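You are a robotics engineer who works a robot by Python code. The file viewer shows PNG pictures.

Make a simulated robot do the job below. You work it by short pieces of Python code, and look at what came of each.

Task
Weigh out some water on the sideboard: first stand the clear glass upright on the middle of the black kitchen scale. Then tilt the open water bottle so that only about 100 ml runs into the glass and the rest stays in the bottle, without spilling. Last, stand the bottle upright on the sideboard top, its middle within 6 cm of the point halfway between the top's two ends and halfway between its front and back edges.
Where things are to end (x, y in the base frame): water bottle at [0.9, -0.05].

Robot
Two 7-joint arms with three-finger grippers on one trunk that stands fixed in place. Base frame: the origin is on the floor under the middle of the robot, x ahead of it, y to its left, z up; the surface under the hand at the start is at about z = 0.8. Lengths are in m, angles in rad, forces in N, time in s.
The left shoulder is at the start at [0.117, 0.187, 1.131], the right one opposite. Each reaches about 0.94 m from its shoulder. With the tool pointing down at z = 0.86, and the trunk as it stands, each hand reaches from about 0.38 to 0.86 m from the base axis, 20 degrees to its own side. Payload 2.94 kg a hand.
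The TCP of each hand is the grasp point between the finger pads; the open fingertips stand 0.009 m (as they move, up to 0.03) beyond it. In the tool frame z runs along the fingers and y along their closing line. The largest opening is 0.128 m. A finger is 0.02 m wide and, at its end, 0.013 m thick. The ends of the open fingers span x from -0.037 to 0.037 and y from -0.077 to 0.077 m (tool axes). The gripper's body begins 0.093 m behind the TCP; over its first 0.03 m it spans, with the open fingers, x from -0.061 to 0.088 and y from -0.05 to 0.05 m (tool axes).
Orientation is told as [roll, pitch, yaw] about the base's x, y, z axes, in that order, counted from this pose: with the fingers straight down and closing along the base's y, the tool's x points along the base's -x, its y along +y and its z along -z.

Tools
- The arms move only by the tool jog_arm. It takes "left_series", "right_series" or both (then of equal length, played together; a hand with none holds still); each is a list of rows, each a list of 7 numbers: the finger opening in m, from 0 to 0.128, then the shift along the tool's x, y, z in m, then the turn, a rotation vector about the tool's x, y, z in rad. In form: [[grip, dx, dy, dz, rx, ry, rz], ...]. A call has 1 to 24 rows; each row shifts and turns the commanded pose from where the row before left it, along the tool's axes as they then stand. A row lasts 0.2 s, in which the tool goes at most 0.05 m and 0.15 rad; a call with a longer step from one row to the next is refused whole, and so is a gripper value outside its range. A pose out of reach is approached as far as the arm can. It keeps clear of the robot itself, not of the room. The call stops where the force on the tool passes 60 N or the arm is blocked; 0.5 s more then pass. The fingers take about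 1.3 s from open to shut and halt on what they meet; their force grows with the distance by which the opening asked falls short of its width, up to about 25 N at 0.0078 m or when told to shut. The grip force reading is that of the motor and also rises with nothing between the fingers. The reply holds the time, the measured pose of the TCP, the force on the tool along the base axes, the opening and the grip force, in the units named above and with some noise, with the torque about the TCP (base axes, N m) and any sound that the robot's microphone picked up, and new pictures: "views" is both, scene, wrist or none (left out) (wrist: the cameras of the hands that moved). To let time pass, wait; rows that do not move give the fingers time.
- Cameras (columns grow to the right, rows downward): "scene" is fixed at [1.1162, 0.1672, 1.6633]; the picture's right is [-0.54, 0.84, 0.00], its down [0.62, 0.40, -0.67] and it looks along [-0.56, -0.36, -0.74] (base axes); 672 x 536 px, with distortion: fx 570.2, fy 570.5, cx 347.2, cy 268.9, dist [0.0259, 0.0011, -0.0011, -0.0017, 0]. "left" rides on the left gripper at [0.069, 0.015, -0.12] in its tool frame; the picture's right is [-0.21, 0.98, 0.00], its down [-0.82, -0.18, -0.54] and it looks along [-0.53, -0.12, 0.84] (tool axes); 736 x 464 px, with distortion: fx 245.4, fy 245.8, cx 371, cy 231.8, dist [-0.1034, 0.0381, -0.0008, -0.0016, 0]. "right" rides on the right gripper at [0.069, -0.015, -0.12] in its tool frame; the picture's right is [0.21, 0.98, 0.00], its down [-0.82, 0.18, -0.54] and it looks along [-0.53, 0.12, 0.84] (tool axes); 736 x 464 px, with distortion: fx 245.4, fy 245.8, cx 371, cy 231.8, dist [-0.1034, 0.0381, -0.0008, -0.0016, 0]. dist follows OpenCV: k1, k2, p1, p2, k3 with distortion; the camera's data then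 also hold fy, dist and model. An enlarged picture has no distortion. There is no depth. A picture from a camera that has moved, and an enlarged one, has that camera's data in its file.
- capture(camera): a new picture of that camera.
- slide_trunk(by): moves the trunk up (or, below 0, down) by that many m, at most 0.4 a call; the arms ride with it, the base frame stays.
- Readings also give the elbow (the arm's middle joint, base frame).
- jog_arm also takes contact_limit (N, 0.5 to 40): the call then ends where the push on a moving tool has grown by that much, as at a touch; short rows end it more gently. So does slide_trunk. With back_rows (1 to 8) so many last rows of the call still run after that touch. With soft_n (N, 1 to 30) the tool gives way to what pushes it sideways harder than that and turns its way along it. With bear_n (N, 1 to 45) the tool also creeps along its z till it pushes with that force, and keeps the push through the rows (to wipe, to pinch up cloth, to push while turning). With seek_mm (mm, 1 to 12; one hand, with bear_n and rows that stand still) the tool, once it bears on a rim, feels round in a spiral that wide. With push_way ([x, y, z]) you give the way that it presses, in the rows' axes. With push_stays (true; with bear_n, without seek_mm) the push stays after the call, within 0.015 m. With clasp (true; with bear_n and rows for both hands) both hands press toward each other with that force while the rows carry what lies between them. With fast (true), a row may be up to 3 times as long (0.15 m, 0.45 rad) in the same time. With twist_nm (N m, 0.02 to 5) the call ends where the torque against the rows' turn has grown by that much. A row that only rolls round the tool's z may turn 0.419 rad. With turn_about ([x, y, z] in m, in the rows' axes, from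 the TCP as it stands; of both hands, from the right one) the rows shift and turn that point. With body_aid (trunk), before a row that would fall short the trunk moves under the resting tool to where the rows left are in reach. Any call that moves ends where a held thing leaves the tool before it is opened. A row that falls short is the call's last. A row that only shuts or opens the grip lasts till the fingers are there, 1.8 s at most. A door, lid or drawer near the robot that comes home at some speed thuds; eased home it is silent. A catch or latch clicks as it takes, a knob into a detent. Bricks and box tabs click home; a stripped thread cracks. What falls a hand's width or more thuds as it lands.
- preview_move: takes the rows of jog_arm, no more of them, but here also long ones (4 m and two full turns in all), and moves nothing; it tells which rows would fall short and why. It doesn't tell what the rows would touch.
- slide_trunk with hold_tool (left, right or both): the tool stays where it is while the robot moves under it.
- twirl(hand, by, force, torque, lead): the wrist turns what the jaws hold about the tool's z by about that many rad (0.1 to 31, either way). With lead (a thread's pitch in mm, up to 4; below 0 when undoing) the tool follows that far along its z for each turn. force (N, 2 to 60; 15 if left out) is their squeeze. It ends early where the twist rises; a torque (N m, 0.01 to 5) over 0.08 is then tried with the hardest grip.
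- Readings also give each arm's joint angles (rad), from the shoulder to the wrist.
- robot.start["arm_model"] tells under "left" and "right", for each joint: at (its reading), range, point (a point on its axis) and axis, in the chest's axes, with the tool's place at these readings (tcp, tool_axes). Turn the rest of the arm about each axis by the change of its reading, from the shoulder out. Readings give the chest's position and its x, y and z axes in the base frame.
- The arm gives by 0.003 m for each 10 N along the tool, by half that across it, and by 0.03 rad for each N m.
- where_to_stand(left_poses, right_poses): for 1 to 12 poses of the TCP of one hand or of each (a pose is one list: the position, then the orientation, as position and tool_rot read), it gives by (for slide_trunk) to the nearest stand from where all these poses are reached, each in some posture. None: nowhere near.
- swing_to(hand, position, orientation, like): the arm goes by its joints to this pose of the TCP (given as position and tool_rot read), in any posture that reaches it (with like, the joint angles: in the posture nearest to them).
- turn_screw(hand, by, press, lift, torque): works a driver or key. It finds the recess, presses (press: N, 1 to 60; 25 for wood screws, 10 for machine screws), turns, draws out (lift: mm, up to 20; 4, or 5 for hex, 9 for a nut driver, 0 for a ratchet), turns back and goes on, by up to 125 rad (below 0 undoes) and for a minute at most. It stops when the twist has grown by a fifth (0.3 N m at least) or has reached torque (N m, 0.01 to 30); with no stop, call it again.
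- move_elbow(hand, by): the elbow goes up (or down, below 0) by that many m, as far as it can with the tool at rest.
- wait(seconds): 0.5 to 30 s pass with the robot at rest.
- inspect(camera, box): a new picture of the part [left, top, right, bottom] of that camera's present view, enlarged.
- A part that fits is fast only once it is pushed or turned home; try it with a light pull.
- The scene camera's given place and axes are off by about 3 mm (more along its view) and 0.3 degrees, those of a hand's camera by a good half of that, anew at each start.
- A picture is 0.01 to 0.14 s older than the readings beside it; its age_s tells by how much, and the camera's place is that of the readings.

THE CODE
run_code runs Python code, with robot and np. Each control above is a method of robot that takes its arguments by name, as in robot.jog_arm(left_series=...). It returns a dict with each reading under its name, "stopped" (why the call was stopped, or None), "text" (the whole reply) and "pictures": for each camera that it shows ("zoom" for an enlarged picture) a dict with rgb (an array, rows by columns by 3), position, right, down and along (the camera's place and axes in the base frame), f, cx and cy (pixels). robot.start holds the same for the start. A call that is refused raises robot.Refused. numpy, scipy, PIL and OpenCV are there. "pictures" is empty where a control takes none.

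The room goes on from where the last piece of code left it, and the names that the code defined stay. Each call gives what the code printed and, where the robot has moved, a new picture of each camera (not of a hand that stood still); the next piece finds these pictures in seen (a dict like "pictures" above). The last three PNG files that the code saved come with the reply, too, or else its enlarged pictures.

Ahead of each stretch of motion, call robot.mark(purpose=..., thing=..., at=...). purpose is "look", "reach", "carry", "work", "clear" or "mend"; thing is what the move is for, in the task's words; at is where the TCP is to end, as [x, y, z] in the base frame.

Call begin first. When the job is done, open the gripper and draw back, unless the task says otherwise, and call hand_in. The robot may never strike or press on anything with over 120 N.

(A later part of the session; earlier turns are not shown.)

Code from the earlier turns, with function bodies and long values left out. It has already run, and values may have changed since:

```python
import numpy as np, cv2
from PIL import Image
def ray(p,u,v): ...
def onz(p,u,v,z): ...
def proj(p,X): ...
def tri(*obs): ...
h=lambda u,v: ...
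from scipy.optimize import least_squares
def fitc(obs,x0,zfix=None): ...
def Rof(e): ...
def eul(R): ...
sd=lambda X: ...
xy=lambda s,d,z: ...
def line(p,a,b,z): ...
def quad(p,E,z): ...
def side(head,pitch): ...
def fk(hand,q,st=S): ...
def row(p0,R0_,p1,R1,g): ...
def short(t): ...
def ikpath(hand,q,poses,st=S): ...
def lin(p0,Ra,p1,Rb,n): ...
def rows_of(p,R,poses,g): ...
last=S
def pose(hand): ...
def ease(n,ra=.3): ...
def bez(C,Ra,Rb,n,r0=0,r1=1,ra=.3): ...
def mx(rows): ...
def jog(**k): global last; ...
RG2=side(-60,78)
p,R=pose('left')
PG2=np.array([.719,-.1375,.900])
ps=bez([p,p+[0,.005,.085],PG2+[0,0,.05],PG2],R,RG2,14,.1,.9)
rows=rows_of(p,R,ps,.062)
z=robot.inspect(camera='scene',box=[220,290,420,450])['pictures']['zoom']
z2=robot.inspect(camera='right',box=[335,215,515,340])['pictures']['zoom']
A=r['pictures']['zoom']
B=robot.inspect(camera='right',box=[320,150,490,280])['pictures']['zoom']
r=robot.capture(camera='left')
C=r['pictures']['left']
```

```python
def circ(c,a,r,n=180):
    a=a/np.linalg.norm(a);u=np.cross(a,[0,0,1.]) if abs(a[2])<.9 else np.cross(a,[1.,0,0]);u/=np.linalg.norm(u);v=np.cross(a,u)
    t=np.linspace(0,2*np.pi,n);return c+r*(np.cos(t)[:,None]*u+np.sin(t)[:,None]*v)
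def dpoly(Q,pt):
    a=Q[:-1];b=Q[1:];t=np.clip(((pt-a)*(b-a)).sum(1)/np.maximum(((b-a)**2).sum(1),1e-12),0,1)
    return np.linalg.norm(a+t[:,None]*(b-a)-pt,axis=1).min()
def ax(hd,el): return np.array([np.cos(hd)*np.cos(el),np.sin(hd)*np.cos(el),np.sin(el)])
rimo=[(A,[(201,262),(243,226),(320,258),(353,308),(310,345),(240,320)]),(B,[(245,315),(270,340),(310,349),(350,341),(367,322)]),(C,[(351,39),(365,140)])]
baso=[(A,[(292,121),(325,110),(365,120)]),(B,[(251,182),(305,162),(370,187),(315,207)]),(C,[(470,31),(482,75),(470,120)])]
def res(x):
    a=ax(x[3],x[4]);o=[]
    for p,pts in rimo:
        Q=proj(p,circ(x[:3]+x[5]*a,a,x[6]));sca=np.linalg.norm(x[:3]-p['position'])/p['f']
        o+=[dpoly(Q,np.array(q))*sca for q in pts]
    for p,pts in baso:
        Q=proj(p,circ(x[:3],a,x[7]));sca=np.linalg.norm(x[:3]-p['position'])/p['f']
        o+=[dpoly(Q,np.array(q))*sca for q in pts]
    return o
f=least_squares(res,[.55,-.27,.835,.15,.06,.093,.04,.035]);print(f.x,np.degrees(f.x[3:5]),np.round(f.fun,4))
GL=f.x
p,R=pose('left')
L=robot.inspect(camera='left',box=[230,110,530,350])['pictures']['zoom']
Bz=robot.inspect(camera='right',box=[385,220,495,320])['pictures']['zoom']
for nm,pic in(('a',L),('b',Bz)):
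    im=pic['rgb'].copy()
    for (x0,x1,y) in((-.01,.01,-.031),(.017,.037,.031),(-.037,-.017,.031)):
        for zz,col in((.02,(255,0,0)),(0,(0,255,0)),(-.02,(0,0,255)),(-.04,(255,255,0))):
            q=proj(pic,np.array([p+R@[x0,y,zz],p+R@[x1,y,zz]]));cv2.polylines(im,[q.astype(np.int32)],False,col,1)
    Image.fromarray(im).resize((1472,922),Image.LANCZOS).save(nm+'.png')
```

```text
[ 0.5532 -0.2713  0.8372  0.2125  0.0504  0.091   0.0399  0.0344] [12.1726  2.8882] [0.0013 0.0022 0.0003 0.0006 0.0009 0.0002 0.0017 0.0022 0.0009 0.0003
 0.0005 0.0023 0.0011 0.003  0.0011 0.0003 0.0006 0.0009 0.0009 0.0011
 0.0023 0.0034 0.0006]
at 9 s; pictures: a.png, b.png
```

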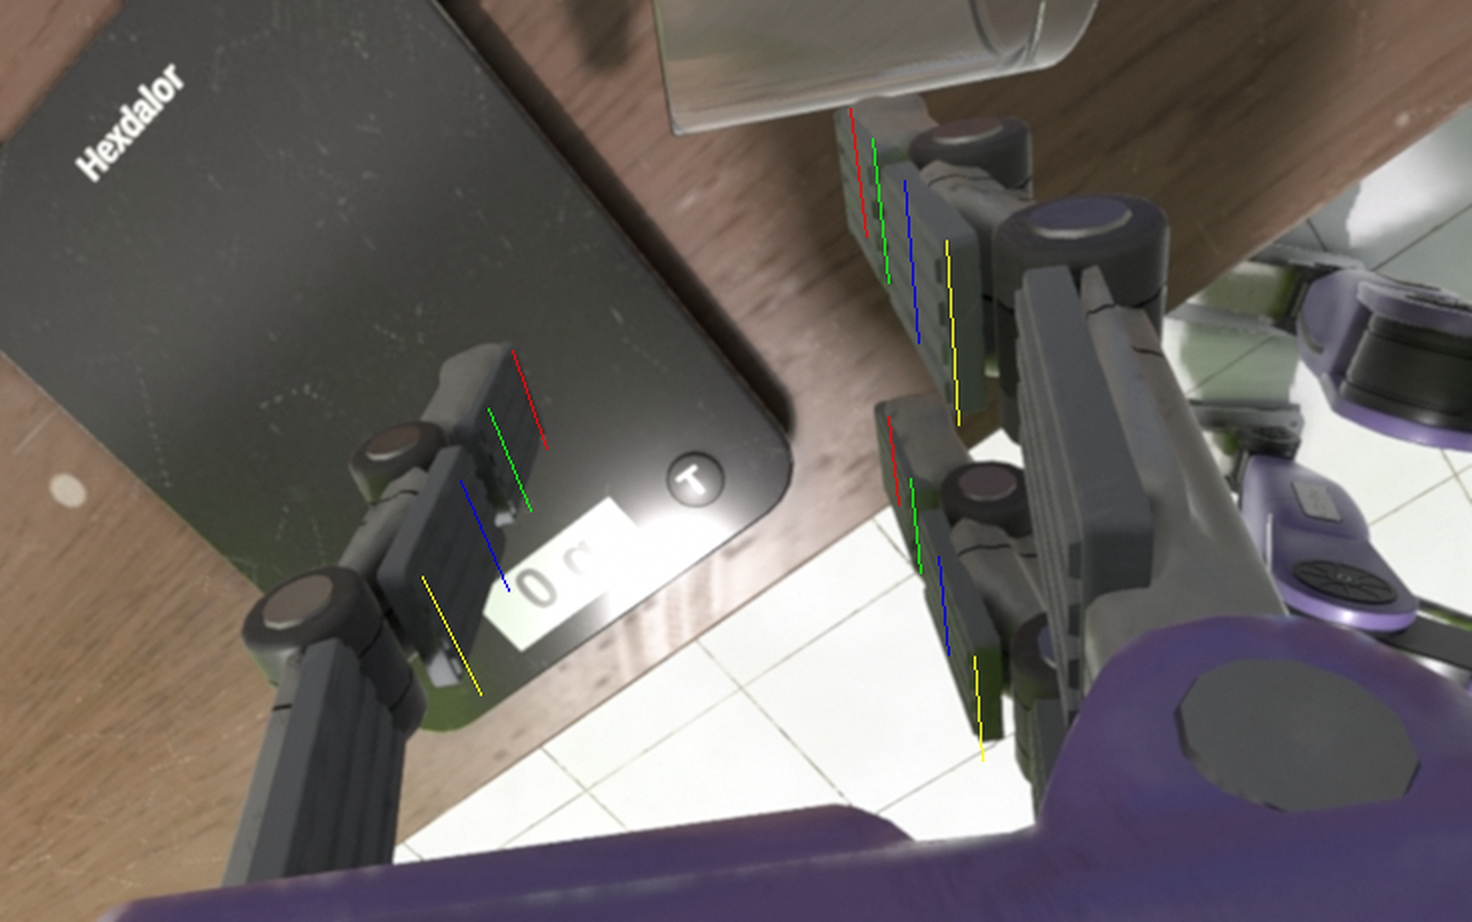

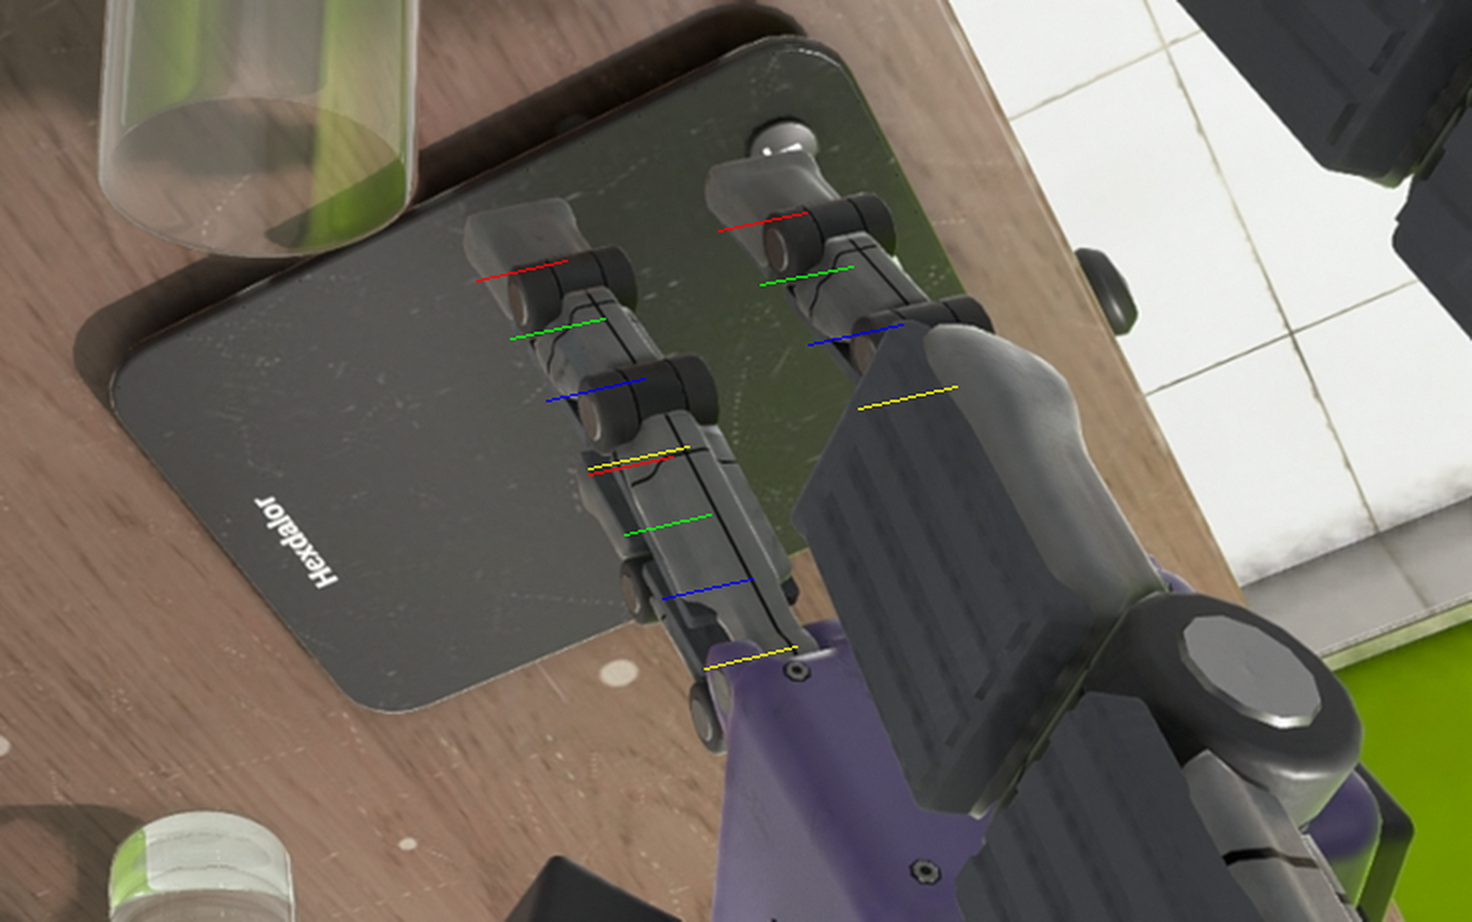

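```python
Fs=robot.inspect(camera='scene',box=[130,55,350,235])['pictures']['zoom']
Fr=robot.inspect(camera='right',box=[110,95,400,335])['pictures']['zoom']
Image.fromarray(Fs['rgb']).save('a.png');Image.fromarray(Fr['rgb']).save('b.png')
p,R=pose('left')
a0=ax(np.radians(12.2),np.radians(3.5));b0=np.array([.553,-.2713,.8345])
PL=b0+.052*a0;PL[2]=.8375;RL=side(8.7,100)
psA=bez([p,[.615,-.255,.95],PL-.12*RL[:,2],PL],R,RL,22,0,.6)
rowsA=rows_of(p,R,psA,.112);print(PL,mx(rowsA),robot.preview_move(left_series=rowsA)['text'])
o=ikpath('left',last['left_joint angles'],psA,last)
for (pp,RR),x in zip(psA,o):print(pp.round(3),x[0].round(2),x[1].round(3),x[2].round(3))
RP=side(-45,13.5);PP=np.array([.718,-.138,.885])
psB=bez([PL,PL+[0,0,.12],PP+[-.02,0,.1],PP],RL,RP,12,.15,.85)
print(robot.preview_move(left_series=rows_of(p,R,psA[1::2]+psB,.1))['text'])
for (pp,RR),x in zip(psB,ikpath('left',o[-1][0],psB,last)):print(pp.round(3),x[0].round(2),x[1].round(3),x[2].round(3))
```

```text
[ 0.6037 -0.2603  0.8375] (22, np.float64(0.0104), np.float64(0.1408)) every row is in reach
[ 0.621 -0.173  0.938] [ 2.35  0.59 -1.56  1.37 -1.3   1.24  0.01] [0.475 0.182 1.208] [ 0.607 -0.127  1.172]
[ 0.62  -0.176  0.939] [ 2.36  0.57 -1.57  1.35 -1.29  1.24  0.06] [0.475 0.176 1.209] [ 0.607 -0.133  1.173]
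[ 0.62  -0.182  0.94 ] [ 2.37  0.54 -1.58  1.32 -1.28  1.26  0.13] [0.474 0.165 1.211] [ 0.608 -0.142  1.174]
[ 0.62  -0.19   0.941] [ 2.38  0.51 -1.59  1.27 -1.26  1.28  0.22] [0.473 0.152 1.212] [ 0.61  -0.155  1.176]
[ 0.619 -0.199  0.942] [ 2.39  0.46 -1.6   1.21 -1.23  1.31  0.32] [0.47  0.135 1.213] [ 0.613 -0.169  1.178]
[ 0.619 -0.209  0.943] [ 2.4   0.41 -1.61  1.14 -1.2   1.35  0.43] [0.467 0.116 1.212] [ 0.616 -0.185  1.18 ]
[ 0.619 -0.219  0.944] [ 2.41  0.36 -1.61  1.05 -1.17  1.38  0.53] [0.463 0.097 1.21 ] [ 0.621 -0.2    1.181]
[ 0.618 -0.229  0.944] [ 2.42  0.3  -1.62  0.96 -1.14  1.42  0.63] [0.458 0.076 1.207] [ 0.627 -0.215  1.181]
[ 0.618 -0.24   0.941] [ 2.42  0.24 -1.63  0.86 -1.11  1.46  0.73] [0.452 0.056 1.2  ] [ 0.633 -0.228  1.179]
[ 0.618 -0.248  0.935] [ 2.41  0.18 -1.64  0.75 -1.08  1.49  0.82] [0.446 0.037 1.191] [ 0.639 -0.239  1.172]
[ 0.617 -0.252  0.926] [ 2.39  0.13 -1.65  0.66 -1.06  1.52  0.91] [0.441 0.022 1.18 ] [ 0.645 -0.246  1.162]
[ 0.616 -0.255  0.916] [ 2.38  0.09 -1.66  0.58 -1.04  1.55  1.01] [0.436 0.01  1.168] [ 0.651 -0.249  1.151]
[ 0.614 -0.257  0.905] [ 2.36  0.06 -1.67  0.52 -1.03  1.56  1.08] [0.432 0.002 1.159] [ 0.655 -0.251  1.14 ]
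[ 0.613 -0.258  0.895] [ 2.34  0.05 -1.67  0.53 -1.03  1.55  1.08] [0.433 0.002 1.153] [ 0.654 -0.252  1.13 ]
[ 0.611 -0.259  0.885] [ 2.33  0.05 -1.68  0.54 -1.04  1.53  1.09] [0.433 0.003 1.148] [ 0.652 -0.252  1.119]
[ 0.61  -0.259  0.875] [ 2.32  0.05 -1.68  0.55 -1.04  1.51  1.09] [0.434 0.003 1.144] [ 0.651 -0.253  1.109]
[ 0.608 -0.26   0.865] [ 2.31  0.05 -1.69  0.56 -1.05  1.5   1.1 ] [0.435 0.004 1.139] [ 0.649 -0.253  1.099]
[ 0.607 -0.26   0.856] [ 2.29  0.05 -1.69  0.57 -1.05  1.48  1.1 ] [0.435 0.005 1.134] [ 0.648 -0.254  1.09 ]
[ 0.606 -0.26   0.848] [ 2.28  0.04 -1.7   0.57 -1.05  1.47  1.1 ] [0.435 0.005 1.131] [ 0.646 -0.254  1.082]
[ 0.605 -0.26   0.842] [ 2.28  0.04 -1.7   0.58 -1.06  1.46  1.11] [0.435 0.005 1.128] [ 0.645 -0.254  1.077]
[ 0.604 -0.26   0.839] [ 2.27  0.04 -1.7   0.58 -1.06  1.46  1.11] [0.436 0.005 1.126] [ 0.645 -0.254  1.073]
[ 0.604 -0.26   0.838] [ 2.27  0.04 -1.7   0.58 -1.06  1.46  1.11] [0.436 0.005 1.125] [ 0.644 -0.254  1.072]
every row is in reach
[ 0.604 -0.26   0.844] [ 2.28  0.05 -1.7   0.58 -1.06  1.46  1.11] [0.436 0.006 1.129] [ 0.645 -0.254  1.078]
[ 0.605 -0.259  0.861] [ 2.3   0.06 -1.69  0.6  -1.05  1.48  1.12] [0.438 0.009 1.14 ] [ 0.646 -0.253  1.095]
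[ 0.609 -0.253  0.884] [ 2.35  0.16 -1.69  0.78 -1.07  1.41  1.16] [0.448 0.035 1.167] [ 0.635 -0.243  1.121]
[ 0.618 -0.242  0.909] [ 2.44  0.33 -1.73  1.15 -1.22  1.18  1.26] [0.46  0.088 1.214] [ 0.592 -0.214  1.144]
[ 0.631 -0.226  0.928] [ 2.51  0.47 -1.8   1.43 -1.43  0.96  1.36] [0.459 0.131 1.25 ] [ 0.558 -0.176  1.149]
[ 0.647 -0.207  0.941] [ 2.58  0.57 -1.92  1.64 -1.74  0.75  1.53] [0.452 0.165 1.277] [ 0.534 -0.131  1.136]
[ 0.665 -0.186  0.946] [ 2.58  0.66 -2.01  1.79 -2.25  0.64  1.82] [0.452 0.198 1.28 ] [ 0.522 -0.082  1.106]
[ 0.683 -0.166  0.942] [ 2.39  0.79 -1.92  1.87 -2.78  0.68  1.93] [0.465 0.254 1.224] [ 0.523 -0.034  1.059]
[ 0.7   -0.149  0.928] [ 1.52  0.76 -0.97  1.84 -2.86  0.7   0.95] [0.42  0.323 0.961] [0.536 0.008 0.998]
[ 0.712 -0.14   0.907] [ 1.37  0.69 -0.84  1.78 -2.86  0.58  0.74] [0.393 0.319 0.913] [0.548 0.023 0.963]
[ 0.717 -0.138  0.891] [ 1.34  0.67 -0.83  1.74 -2.86  0.54  0.7 ] [0.387 0.316 0.903] [0.553 0.025 0.946]
[ 0.718 -0.138  0.885] [ 1.33  0.66 -0.82  1.73 -2.86  0.53  0.69] [0.385 0.314 0.899] [0.554 0.026 0.941]
at 9 s; pictures: scene, a.png, b.png
```

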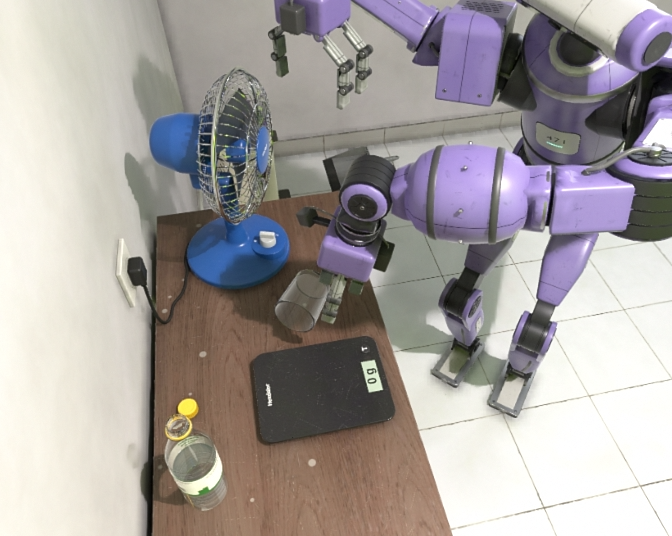

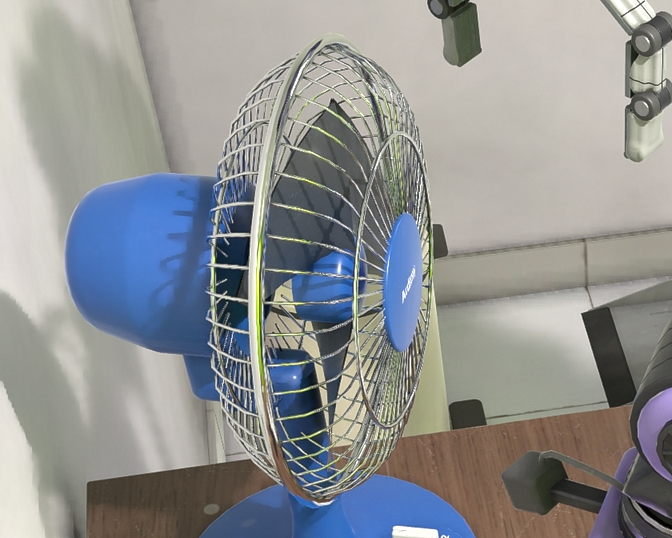

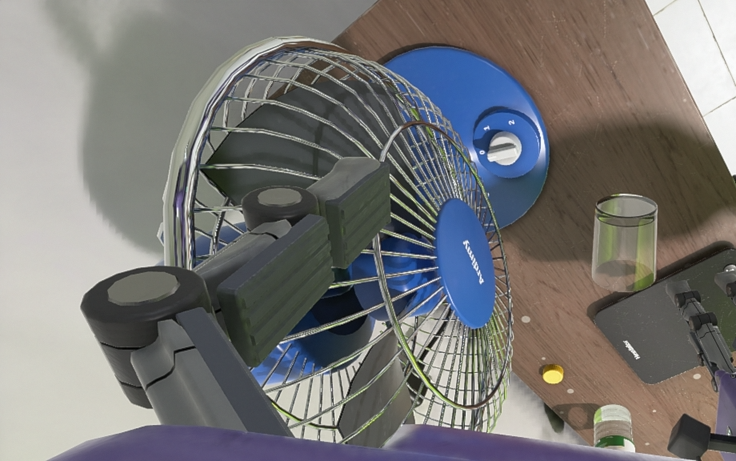

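```python
rim=[(Fs,[(332,37),(285,95),(262,200),(257,320),(275,450),(315,502)]),(Fr,[(300,42),(225,78),(185,160),(180,240)])]
ring=[(Fs,[(405,132),(370,190),(357,300),(385,428),(420,350),(432,240)]),(Fr,[(415,122),(385,152),(380,270),(420,365),(475,408),(503,365)])]
def res(x):
    a=ax(x[3],x[4]);o=[]
    for obs,c,r_ in((rim,x[:3],x[5]),(ring,x[:3]+x[6]*a,x[7])):
        for p_,pts in obs:
            Q=proj(p_,circ(c,a,r_));sca=np.linalg.norm(c-p_['position'])/p_['f']
            o+=[dpoly(Q,np.array(q))*sca for q in pts]
    return o
f=least_squares(res,[.525,-.44,1.067,2.0,0,.145,.045,.085]);FAN=f.x;print(f.x,np.degrees(f.x[3:5]),np.abs(f.fun).max())
fa=ax(FAN[3],FAN[4])
fanpts=np.vstack([circ(FAN[:3]+fa*k*(FAN[6]+.006),fa,FAN[5]*q+.002,90) for q,k in[(1,-.1),(1.02,0),(.98,.4),(.9,.7),(.78,.88),(.62,.95),(.45,1),(.25,1.05),(.05,1.05)]]+[circ(np.array([.5395,-.4765,.82]),np.array([0,0,1.]),.107)])
from scipy.spatial import cKDTree
FT=cKDTree(fanpts)
def boxp(x0,x1,y0,y1,z0,z1,n=5): return np.array([[x,y,z] for x in np.linspace(x0,x1,n) for y in np.linspace(y0,y1,n) for z in np.linspace(z0,z1,n)])
def handpts(g,sgn=1):
    tip=np.interp(g,[0,.062,.075,.1,.128],[.03,.029,.027,.021,.009])
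    return np.vstack([boxp(-.037,.037,g/2,g/2+.013,0,tip),boxp(-.04,.04,g/2,g/2+.025,-.07,0),boxp(-.01,.01,-g/2-.013,-g/2,0,tip),boxp(-.013,.013,-g/2-.025,-g/2,-.07,0),boxp(-.043,.043,-.05,.05,-.165,-.093),boxp(-.063,-.04,-.02,.02,-.16,-.11),boxp(.04,.11,sgn*.015-.022,sgn*.015+.022,-.165,-.11),boxp(-.036,.036,-.036,.036,-.275,-.165)])
def clr(ps,g,sgn=1):
    H=handpts(g,sgn);return [(round(float(FT.query(H@R_.T+p_)[0].min()),3),round(float((H@R_.T+p_)[:,2].min()),3)) for p_,R_ in ps]
print(clr(psA,.112));print(clr(psB,.075))
print('right',clr([pose('right')],.128,-1))
for a in(-.7,-1.2,-2,-2.8):
    print(a,short(robot.preview_move(left_series=[[.1,0,0,0,0,0,a]])['text']))
```

```text
[ 0.5258 -0.4374  1.067   1.9912 -0.0155  0.1313  0.0382  0.0836] [114.0856  -0.8865] 0.0036529456304130992
[(0.094, 0.916), (0.09, 0.917), (0.083, 0.919), (0.077, 0.921), (0.074, 0.921), (0.076, 0.922), (0.061, 0.923), (0.049, 0.923), (0.042, 0.92), (0.04, 0.914), (0.038, 0.906), (0.035, 0.895), (0.033, 0.883), (0.036, 0.873), (0.039, 0.863), (0.044, 0.853), (0.05, 0.843), (0.049, 0.834), (0.044, 0.826), (0.041, 0.82), (0.038, 0.817), (0.038, 0.815)]
[(0.053, 0.811), (0.052, 0.828), (0.061, 0.855), (0.075, 0.875), (0.09, 0.891), (0.109, 0.904), (0.13, 0.908), (0.154, 0.901), (0.179, 0.885), (0.197, 0.865), (0.207, 0.849), (0.21, 0.843)]
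right [(0.017, 1.16)]
-0.7 every row is in reach
-1.2 every row is in reach
-2 every row is in reach
-2.8 every row is in reach
at 9 s; pictures: scene
```

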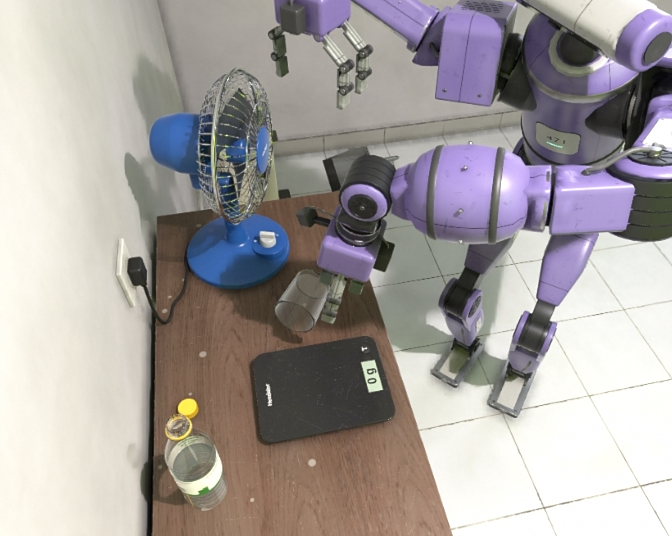

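```python
p,R=pose('left')
PA=PL-.08*RL[:,2]
psA=bez([p,[.618,-.235,.945],PA],R,RL,16,0,.97)
rowsA=rows_of(p,R,psA,.112);print(mx(rowsA),robot.preview_move(left_series=rowsA)['text'],clr(psA,.112))
robot.mark(purpose='mend',thing='clear glass',at=PL.tolist())
r=jog(left_series=rowsA)
A2=robot.inspect(camera='left',box=[270,70,480,260])['pictures']['zoom']
im=A2['rgb'].copy()
for c,r_ in((b0,.0344),(b0+.091*a0,.04)):cv2.polylines(im,[proj(A2,circ(c,a0,r_)).astype(np.int32)],False,(255,0,0),1)
Image.fromarray(im).save('a.png')
```

```text
(16, np.float64(0.0074), np.float64(0.1196)) every row is in reach [(0.094, 0.916), (0.09, 0.917), (0.084, 0.919), (0.079, 0.919), (0.079, 0.919), (0.081, 0.918), (0.071, 0.918), (0.062, 0.917), (0.055, 0.915), (0.053, 0.913), (0.05, 0.911), (0.045, 0.908), (0.037, 0.904), (0.031, 0.898), (0.029, 0.895), (0.028, 0.894)]
t: 12.3
left_position: [0.6178, -0.2575, 0.9184]
left_tool_rot: [0.006, -0.173, -3.007]
left_ft_force: [0.7, 0.9, 0.7]
left_wrist_torque: [0.02, -0.02, -0.02]
left_gripper_width: 0.1126
left_grasp_force: 0.1
left_joint angles: [2.358, 0.042, -1.59, 0.473, -1.096, 1.609, 1.049]
left_elbow: [0.4304, 0.0001, 1.1583]
right_position: [0.4185, -0.3422, 1.1689]
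right_tool_rot: [0.001, 0.0, 0.001]
right_ft_force: [-0.2, 0.1, -0.3]
right_wrist_torque: [0.02, -0.02, 0.0]
right_gripper_width: 0.1279
right_grasp_force: 0.0
right_joint angles: [0.801, 2.018, 0.417, 1.887, 2.185, -1.974, 0.712]
right_elbow: [0.1752, -0.5202, 1.2596]
left joints allow a turn about the tool's z of: [4.014, -1.92]
trunk travel left (down, up): [-0.324, 0.224]
chest position: [0.069, -0.0001, 1.1172]
chest axes: [[0.8339, 0.0001, -0.552], [0.0, 1.0, 0.0002], [0.552, -0.0002, 0.8339]]
at 12 s; pictures: scene, left, a.png
```

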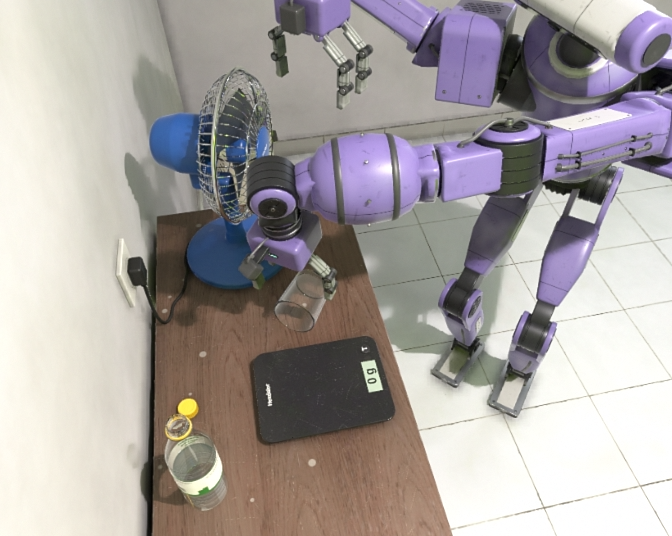

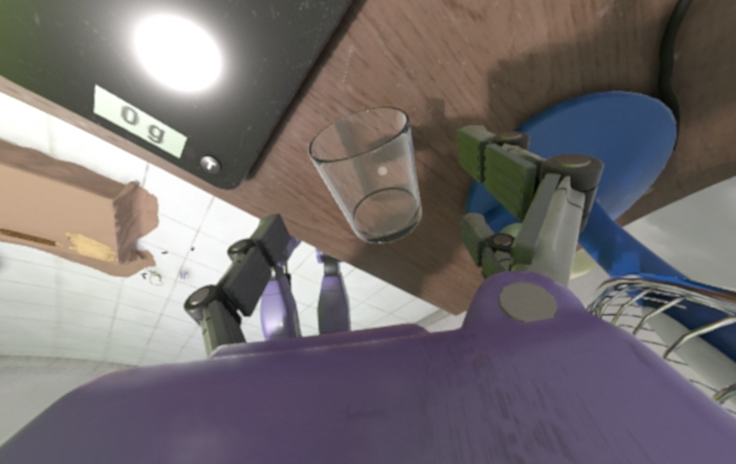

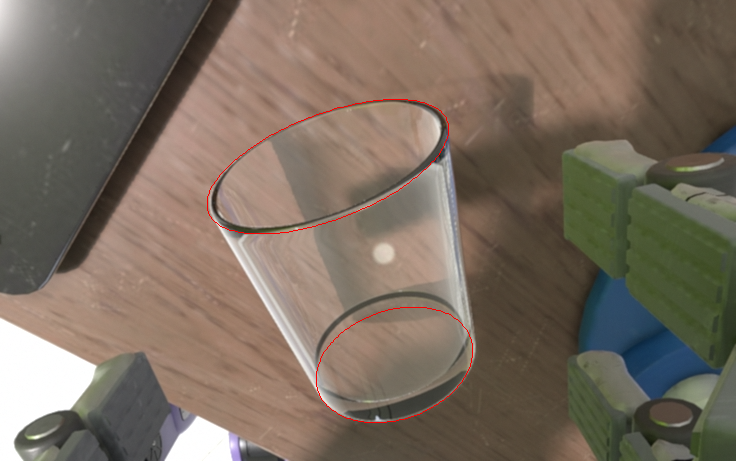

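```python
p,R=pose('left')
tg=PL+[0,0,.001]
ps=bez([p,tg],R,RL,8)
rows=rows_of(p,R,ps,np.linspace(.11,.1,8))
r=jog(left_series=rows)
print(np.array(r['left_position'])-PL)
if r['stopped'] is None and r['left_position'][2]>.8355:
    r=jog(left_series=[[0,0,0,0,0,0,0]])
A2=robot.inspect(camera='left',box=[220,30,520,300])['pictures']['zoom']
im=A2['rgb'].copy()
for c,r_ in((b0,.0344),(b0+.091*a0,.04)):cv2.polylines(im,[proj(A2,circ(c,a0,r_)).astype(np.int32)],False,(255,0,0),1)
Image.fromarray(im).save('a.png')
B2=robot.inspect(camera='right',box=[330,165,470,275])['pictures']['zoom'];Image.fromarray(B2['rgb']).save('b.png')
C2=robot.inspect(camera='scene',box=[240,250,360,346])['pictures']['zoom'];Image.fromarray(C2['rgb']).save('c.png')
```

```text
t: 14.5
left_position: [0.6009, -0.2601, 0.838]
left_tool_rot: [-0.001, -0.176, -2.993]
left_ft_force: [-0.6, 1.0, -0.3]
left_wrist_torque: [0.02, -0.02, 0.01]
left_gripper_width: 0.0994
left_grasp_force: 0.1
left_joint angles: [2.253, 0.045, -1.628, 0.583, -1.138, 1.484, 1.121]
left_elbow: [0.4403, 0.008, 1.122]
right_position: [0.4186, -0.3419, 1.169]
right_tool_rot: [0.001, 0.0, 0.001]
right_ft_force: [0.1, -0.2, -1.1]
right_wrist_torque: [-0.01, 0.0, -0.01]
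right_gripper_width: 0.1279
right_grasp_force: 0.0
right_joint angles: [0.801, 2.018, 0.417, 1.887, 2.185, -1.974, 0.712]
right_elbow: [0.1752, -0.5202, 1.2596]
left joints allow a turn about the tool's z of: [4.014, -1.745]
trunk travel left (down, up): [-0.324, 0.224]
chest position: [0.0691, 0.0001, 1.1172]
chest axes: [[0.8338, 0.0, -0.552], [0.0, 1.0, 0.0], [0.552, 0.0, 0.8338]]
[-0.0028  0.0002  0.0005]
t: 15.8
left_position: [0.6007, -0.2601, 0.8385]
left_tool_rot: [-0.004, -0.17, -2.988]
left_ft_force: [0.9, -0.2, 0.1]
left_mean force: [-0.11, -0.03, 0.32]
left_wrist_torque: [-0.02, 0.06, 0.01]
left_gripper_width: 0.0739
left_grasp_force: 24.8
left_joint angles: [2.255, 0.047, -1.63, 0.59, -1.141, 1.482, 1.129]
left_elbow: [0.4388, 0.0092, 1.1191]
right_position: [0.4186, -0.3418, 1.169]
right_tool_rot: [0.001, 0.0, 0.001]
right_ft_force: [0.6, 0.7, 0.0]
right_mean force: [-0.06, -0.28, 0.01]
right_wrist_torque: [-0.01, 0.01, -0.04]
right_gripper_width: 0.1279
right_grasp_force: 0.1
right_joint angles: [0.801, 2.018, 0.417, 1.887, 2.185, -1.974, 0.712]
right_elbow: [0.1752, -0.5202, 1.2596]
left joints allow a turn about the tool's z of: [4.014, -1.745]
trunk travel left (down, up): [-0.324, 0.224]
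chest position: [0.069, 0.0002, 1.1172]
chest axes: [[0.8339, 0.0, -0.5519], [0.0, 1.0, -0.0001], [0.5519, 0.0001, 0.8339]]
at 16 s; pictures: scene, left, a.png, b.png, c.png
```

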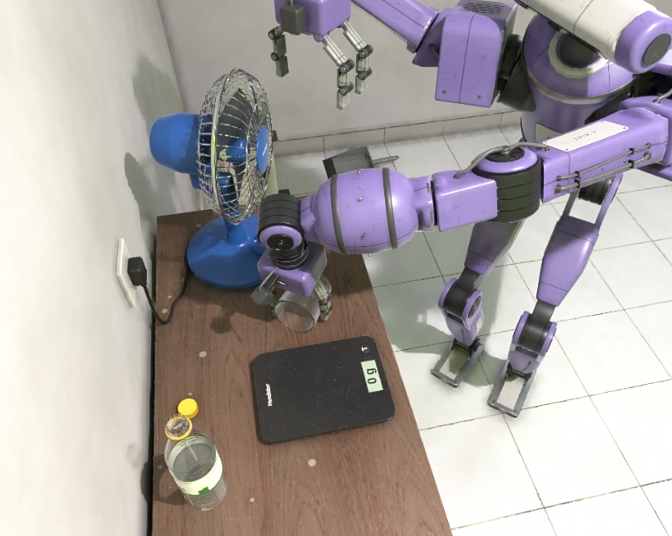

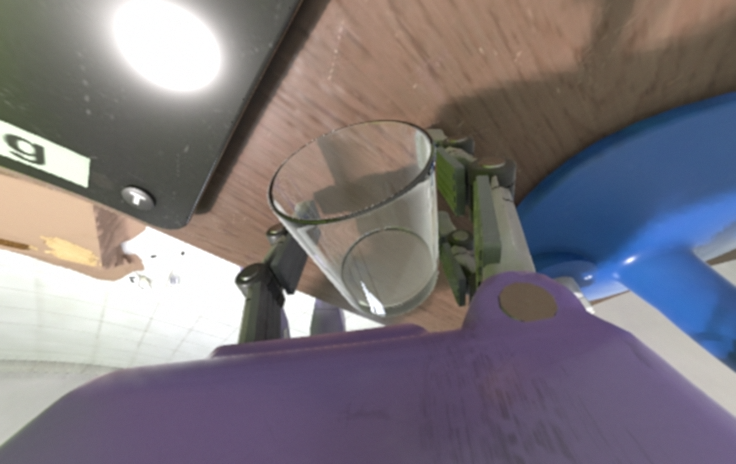

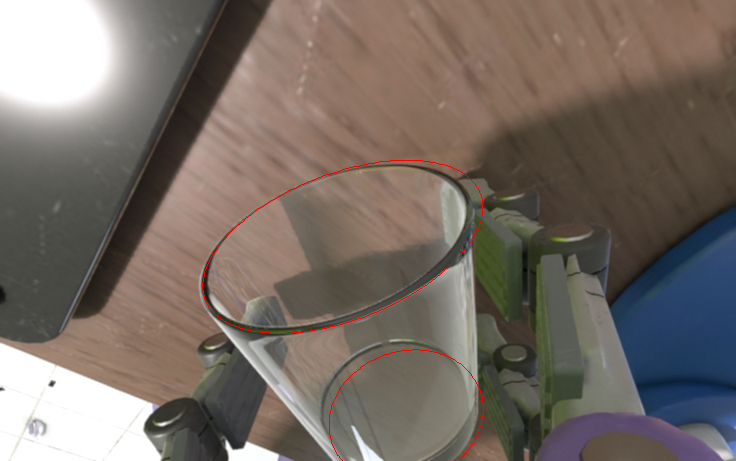

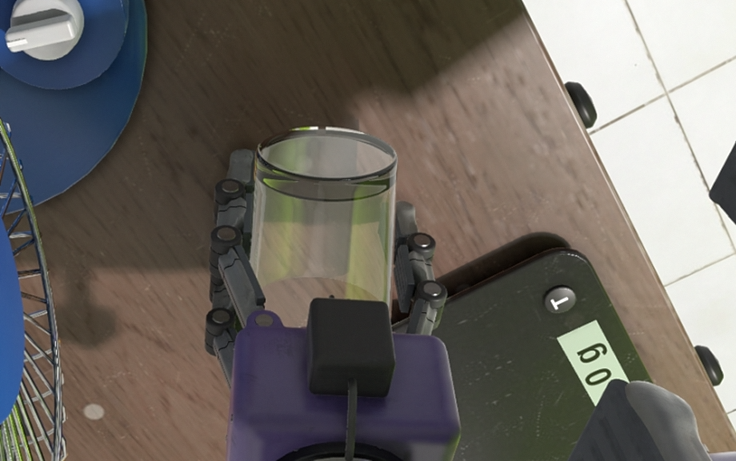

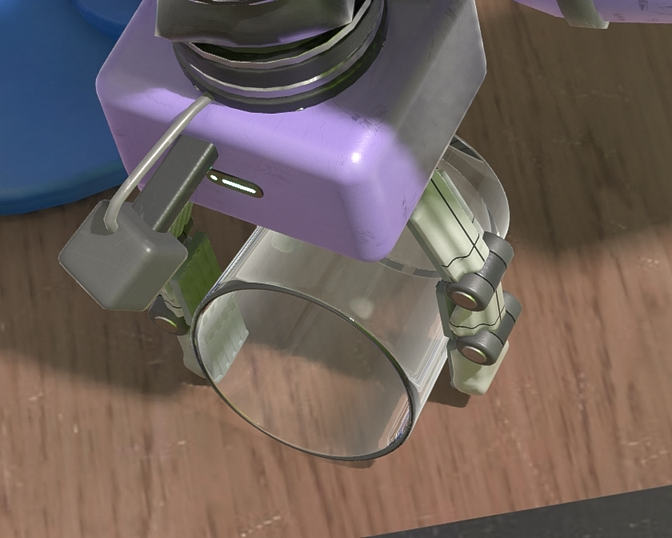

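```python
p,R=pose('left')
A3=A2
ps=bez([p,p+[0,.002,.015]],R,R,4);ps+= [ps[-1]]*3
robot.mark(purpose='mend',thing='clear glass',at=[.718,-.138,.87])
r=jog(left_series=rows_of(p,R,ps,0))
A2=robot.inspect(camera='left',box=[220,30,520,300])['pictures']['zoom']
Image.fromarray(np.vstack([A3['rgb'],A2['rgb']])).save('a.png')
A4=robot.inspect(camera='left',box=[190,105,530,335])['pictures']['zoom'];Image.fromarray(A4['rgb']).save('b.png')
B2=robot.inspect(camera='right',box=[350,180,450,255])['pictures']['zoom'];Image.fromarray(B2['rgb']).save('c.png')
```

```text
t: 17.3
left_position: [0.6037, -0.2585, 0.8531]
left_tool_rot: [-0.002, -0.171, -2.99]
left_ft_force: [-0.5, -0.7, -3.5]
left_mean force: [-0.4, -0.25, -2.54]
left_wrist_torque: [0.01, -0.07, 0.03]
left_gripper_width: 0.0739
left_grasp_force: 25.0
left_joint angles: [2.274, 0.066, -1.62, 0.609, -1.133, 1.496, 1.138]
left_elbow: [0.4383, 0.0135, 1.1272]
right_position: [0.4188, -0.342, 1.1689]
right_tool_rot: [0.001, 0.0, 0.001]
right_ft_force: [0.5, -0.3, -0.1]
right_mean force: [0.0, 0.29, -0.44]
right_wrist_torque: [0.0, 0.02, 0.04]
right_gripper_width: 0.1279
right_grasp_force: 0.0
right_joint angles: [0.801, 2.018, 0.417, 1.887, 2.187, -1.974, 0.712]
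right_elbow: [0.1752, -0.5202, 1.2596]
left joints allow a turn about the tool's z of: [4.189, -0.698]
trunk travel left (down, up): [-0.324, 0.224]
chest position: [0.0692, 0.0, 1.1172]
chest axes: [[0.8338, 0.0001, -0.5521], [0.0, 1.0, 0.0001], [0.5521, -0.0001, 0.8338]]
at 17 s; pictures: scene, left, a.png, b.png, c.png
```

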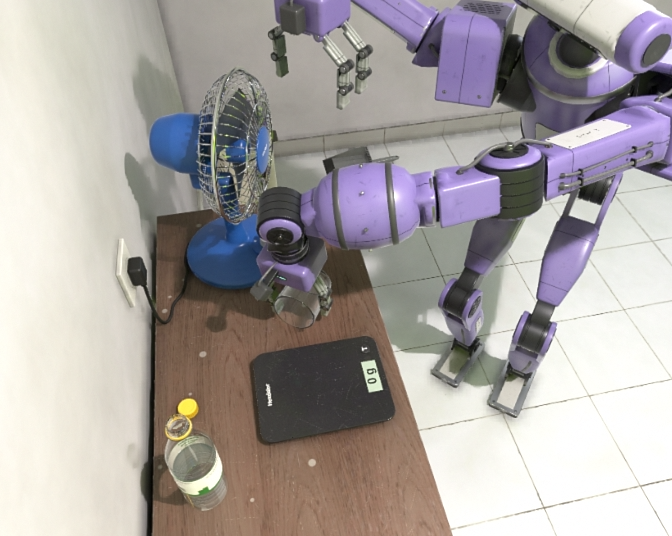

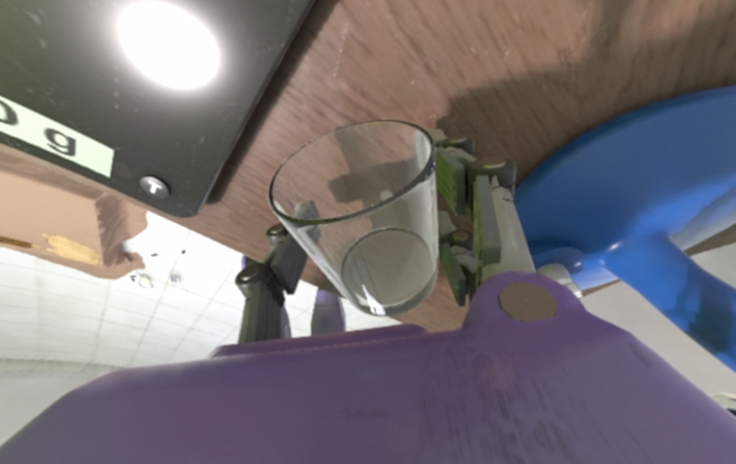

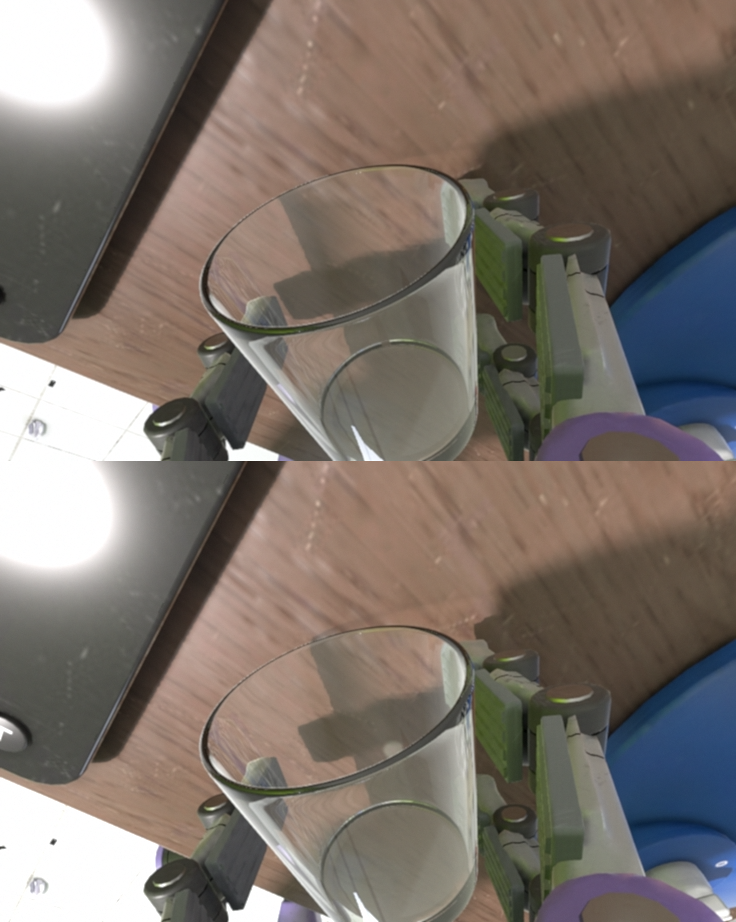

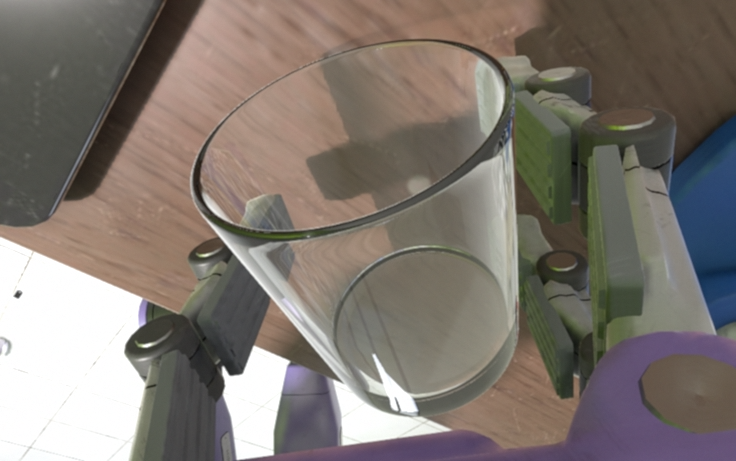

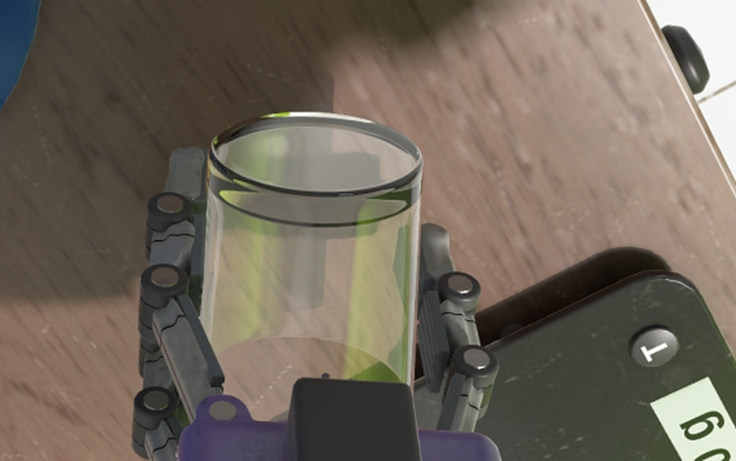

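```python
def fitglass(rimo,baso,x0):
    def res(x):
        a=np.array(x0[3:6])+x[3]*u+x[4]*v;a/=np.linalg.norm(a);o=[]
        for obs,c,r_ in((rimo,x[:3]+.091*a,.0398),(baso,x[:3],.0344)):
            for p_,pts in obs:
                Q=proj(p_,circ(c,a,r_));sca=np.linalg.norm(c-p_['position'])/p_['f']
                o+=[dpoly(Q,np.array(q))*sca for q in pts]
        return o
    a=np.array(x0[3:6]);u=np.cross(a,[.3,.9,.1]);u/=np.linalg.norm(u);v=np.cross(a,u)
    f=least_squares(res,[*x0[:3],0,0]);x=f.x;a=a+x[3]*u+x[4]*v
    return x[:3],a/np.linalg.norm(a),np.abs(f.fun).max()
ro=[(A4,[(191,183),(240,103),(330,56),(430,39),(514,90),(490,157),(400,209),(280,241),(212,222)])]
bo=[(A4,[(425,416),(490,390),(517,340),(370,402)])]
p,R=pose('left')
for b_ in (bo,bo+[(B2,[(208,148),(305,112),(424,160),(325,197)])]):
    gb_,ga_,e=fitglass(ro,b_,[*(b0+[0,0,.015]),*a0]);print(gb_,ga_,e,R.T@(gb_-p),R.T@ga_)
gb_,ga_,e=fitglass(ro,bo,[*(b0+[0,0,.015]),*a0])
gbt,gat=R.T@(gb_-p),R.T@ga_
print('expected',R.T@a0)
def upright(at,head):
    # tool orientation with tool-frame axis 'at' pointing up and tool z on the heading
    f_=np.array([0,0,1.])-at[2]*at;f_/=np.linalg.norm(f_)
    hh=np.array([np.cos(np.radians(head)),np.sin(np.radians(head)),0]);up=np.array([0,0,1.])
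    return np.stack([up,hh,np.cross(up,hh)],1)@np.stack([at,f_,np.cross(at,f_)],1).T
for hd in(-45,-55,-65):
    RP=upright(gat,hd);PP=np.array([.718,-.138,.830])-RP@gbt
    psB=bez([p,p+[0,.02,.09],PP+[-.02,0,.08],PP],R,RP,24,.04,.92)
    rowsB=rows_of(p,R,psB,0);print(PP,mx(rowsB),robot.preview_move(left_series=rowsB)['text'])
    o=ikpath('left',last['left_joint angles'],psB,last);print(o[-1])
print(clr(psB,.075))
print([round(float(circ(pp+RR@gbt,RR@gat,.0344)[:,2].min()),3) for pp,RR in psB])
```

```text
[ 0.554  -0.2677  0.8497] [0.9773 0.2034 0.0596] 0.001035021963629458 [-0.0492  0.0016  0.012 ] [ 0.9721 -0.054  -0.2282]
[ 0.5539 -0.2678  0.8496] [0.9771 0.2046 0.0579] 0.0011855638838435816 [-0.0493  0.0017  0.012 ] [ 0.9724 -0.0552 -0.2266]
expected [ 0.9713 -0.0616 -0.2296]
[ 0.7169 -0.1385  0.8807] (24, np.float64(0.0122), np.float64(0.1063)) every row is in reach
(array([ 1.3184,  0.6486, -0.8017,  1.7273, -2.8623,  0.5252,  0.6074]), array([0.3807, 0.312 , 0.8902]), array([0.553 , 0.0254, 0.9349]), np.float64(3.976815178796713e-05))
[ 0.7168 -0.1383  0.8807] (24, np.float64(0.0123), np.float64(0.1114)) every row is in reach
(array([ 1.5601,  0.8346, -1.1415,  1.6549, -2.8623,  0.2287,  0.8898]), array([0.4197, 0.3433, 0.9776]), array([0.5839, 0.0515, 0.9349]), np.float64(2.1783323723788906e-05))
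[ 0.7168 -0.1381  0.8807] (24, np.float64(0.0123), np.float64(0.117)) every row is in reach
(array([ 1.7287,  0.883 , -1.3682,  1.5409, -2.8623, -0.065 ,  1.0055]), array([0.4385, 0.3415, 1.0282]), array([0.6188, 0.0719, 0.9348]), np.float64(1.6391776317216396e-05))
[(0.053, 0.821), (0.053, 0.825), (0.056, 0.832), (0.065, 0.842), (0.074, 0.85), (0.079, 0.857), (0.085, 0.864), (0.091, 0.871), (0.098, 0.877), (0.106, 0.882), (0.114, 0.887), (0.121, 0.891), (0.13, 0.894), (0.14, 0.895), (0.151, 0.892), (0.163, 0.888), (0.175, 0.882), (0.186, 0.874), (0.195, 0.865), (0.203, 0.855), (0.209, 0.847), (0.213, 0.841), (0.215, 0.837), (0.215, 0.836)]
[0.817, 0.82, 0.826, 0.831, 0.837, 0.844, 0.85, 0.855, 0.86, 0.863, 0.866, 0.868, 0.87, 0.87, 0.869, 0.867, 0.864, 0.86, 0.854, 0.848, 0.841, 0.835, 0.831, 0.83]
at 17 s; pictures: scene
```

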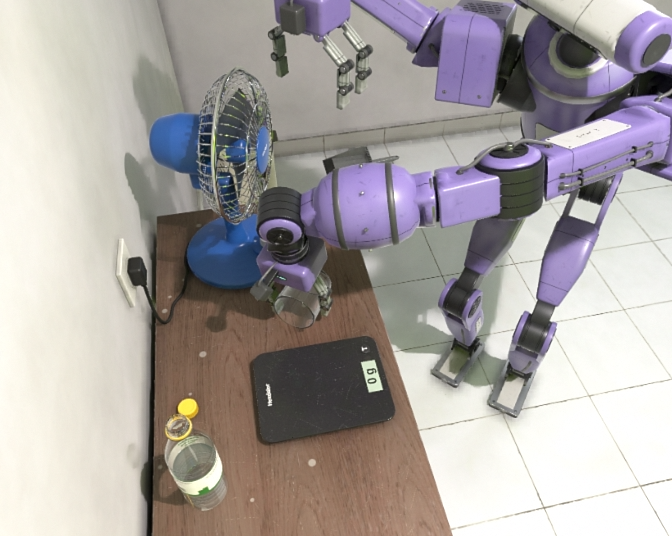

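```python
RP=upright(gat,-48);PP=np.array([.718,-.138,.833])-RP@gbt
psB=bez([p,p+[0,.02,.09],PP+[-.01,0,.08],PP],R,RP,24,.04,.9)
rowsB=rows_of(p,R,psB,0);print(PP,mx(rowsB),robot.preview_move(left_series=rowsB)['text'])
robot.mark(purpose='carry',thing='clear glass',at=[.717,-.138,.871])
r=jog(left_series=rowsB)
A4=robot.inspect(camera='left',box=[190,105,530,335])['pictures']['zoom'];Image.fromarray(A4['rgb']).save('a.png')
z=robot.inspect(camera='scene',box=[230,300,430,460])['pictures']['zoom'];Image.fromarray(z['rgb']).save('b.png')
z2=robot.inspect(camera='right',box=[350,210,510,325])['pictures']['zoom'];Image.fromarray(z2['rgb']).save('c.png')
p,R=pose('left');print(p+R@gbt,R@gat)
```

```text
[ 0.7169 -0.1384  0.8837] (24, np.float64(0.0123), np.float64(0.1102)) every row is in reach
t: 18.4
left_position: [0.6024, -0.2581, 0.8581]
left_tool_rot: [-0.004, -0.171, -2.99]
left_ft_force: [1.0, 0.3, -3.8]
left_wrist_torque: [0.02, -0.08, -0.02]
left_gripper_width: 0.0739
left_grasp_force: 24.6
left_joint angles: [2.281, 0.079, -1.618, 0.63, -1.133, 1.496, 1.147]
left_elbow: [0.4419, 0.0144, 1.1316]
right_position: [0.4189, -0.3422, 1.1688]
right_tool_rot: [0.001, 0.0, 0.001]
right_ft_force: [0.1, -0.5, -0.3]
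right_wrist_torque: [-0.02, 0.0, 0.01]
right_gripper_width: 0.1279
right_grasp_force: 0.1
right_joint angles: [0.801, 2.018, 0.417, 1.887, 2.185, -1.974, 0.712]
right_elbow: [0.1752, -0.5202, 1.2596]
left joints allow a turn about the tool's z of: [4.189, -0.349]
trunk travel left (down, up): [-0.321, 0.226]
chest position: [0.0693, -0.0002, 1.1171]
chest axes: [[0.8337, 0.0001, -0.5522], [0.0, 1.0, 0.0002], [0.5522, -0.0002, 0.8337]]
stops so far: 1
stopped in row 4 (left hand): the arm was blocked (arm near the robot's body); the commanded pose is now the measured one
[ 0.5527 -0.2673  0.8547] [0.9774 0.203  0.0597]
at 18 s; pictures: scene, left, a.png, b.png, c.png
```

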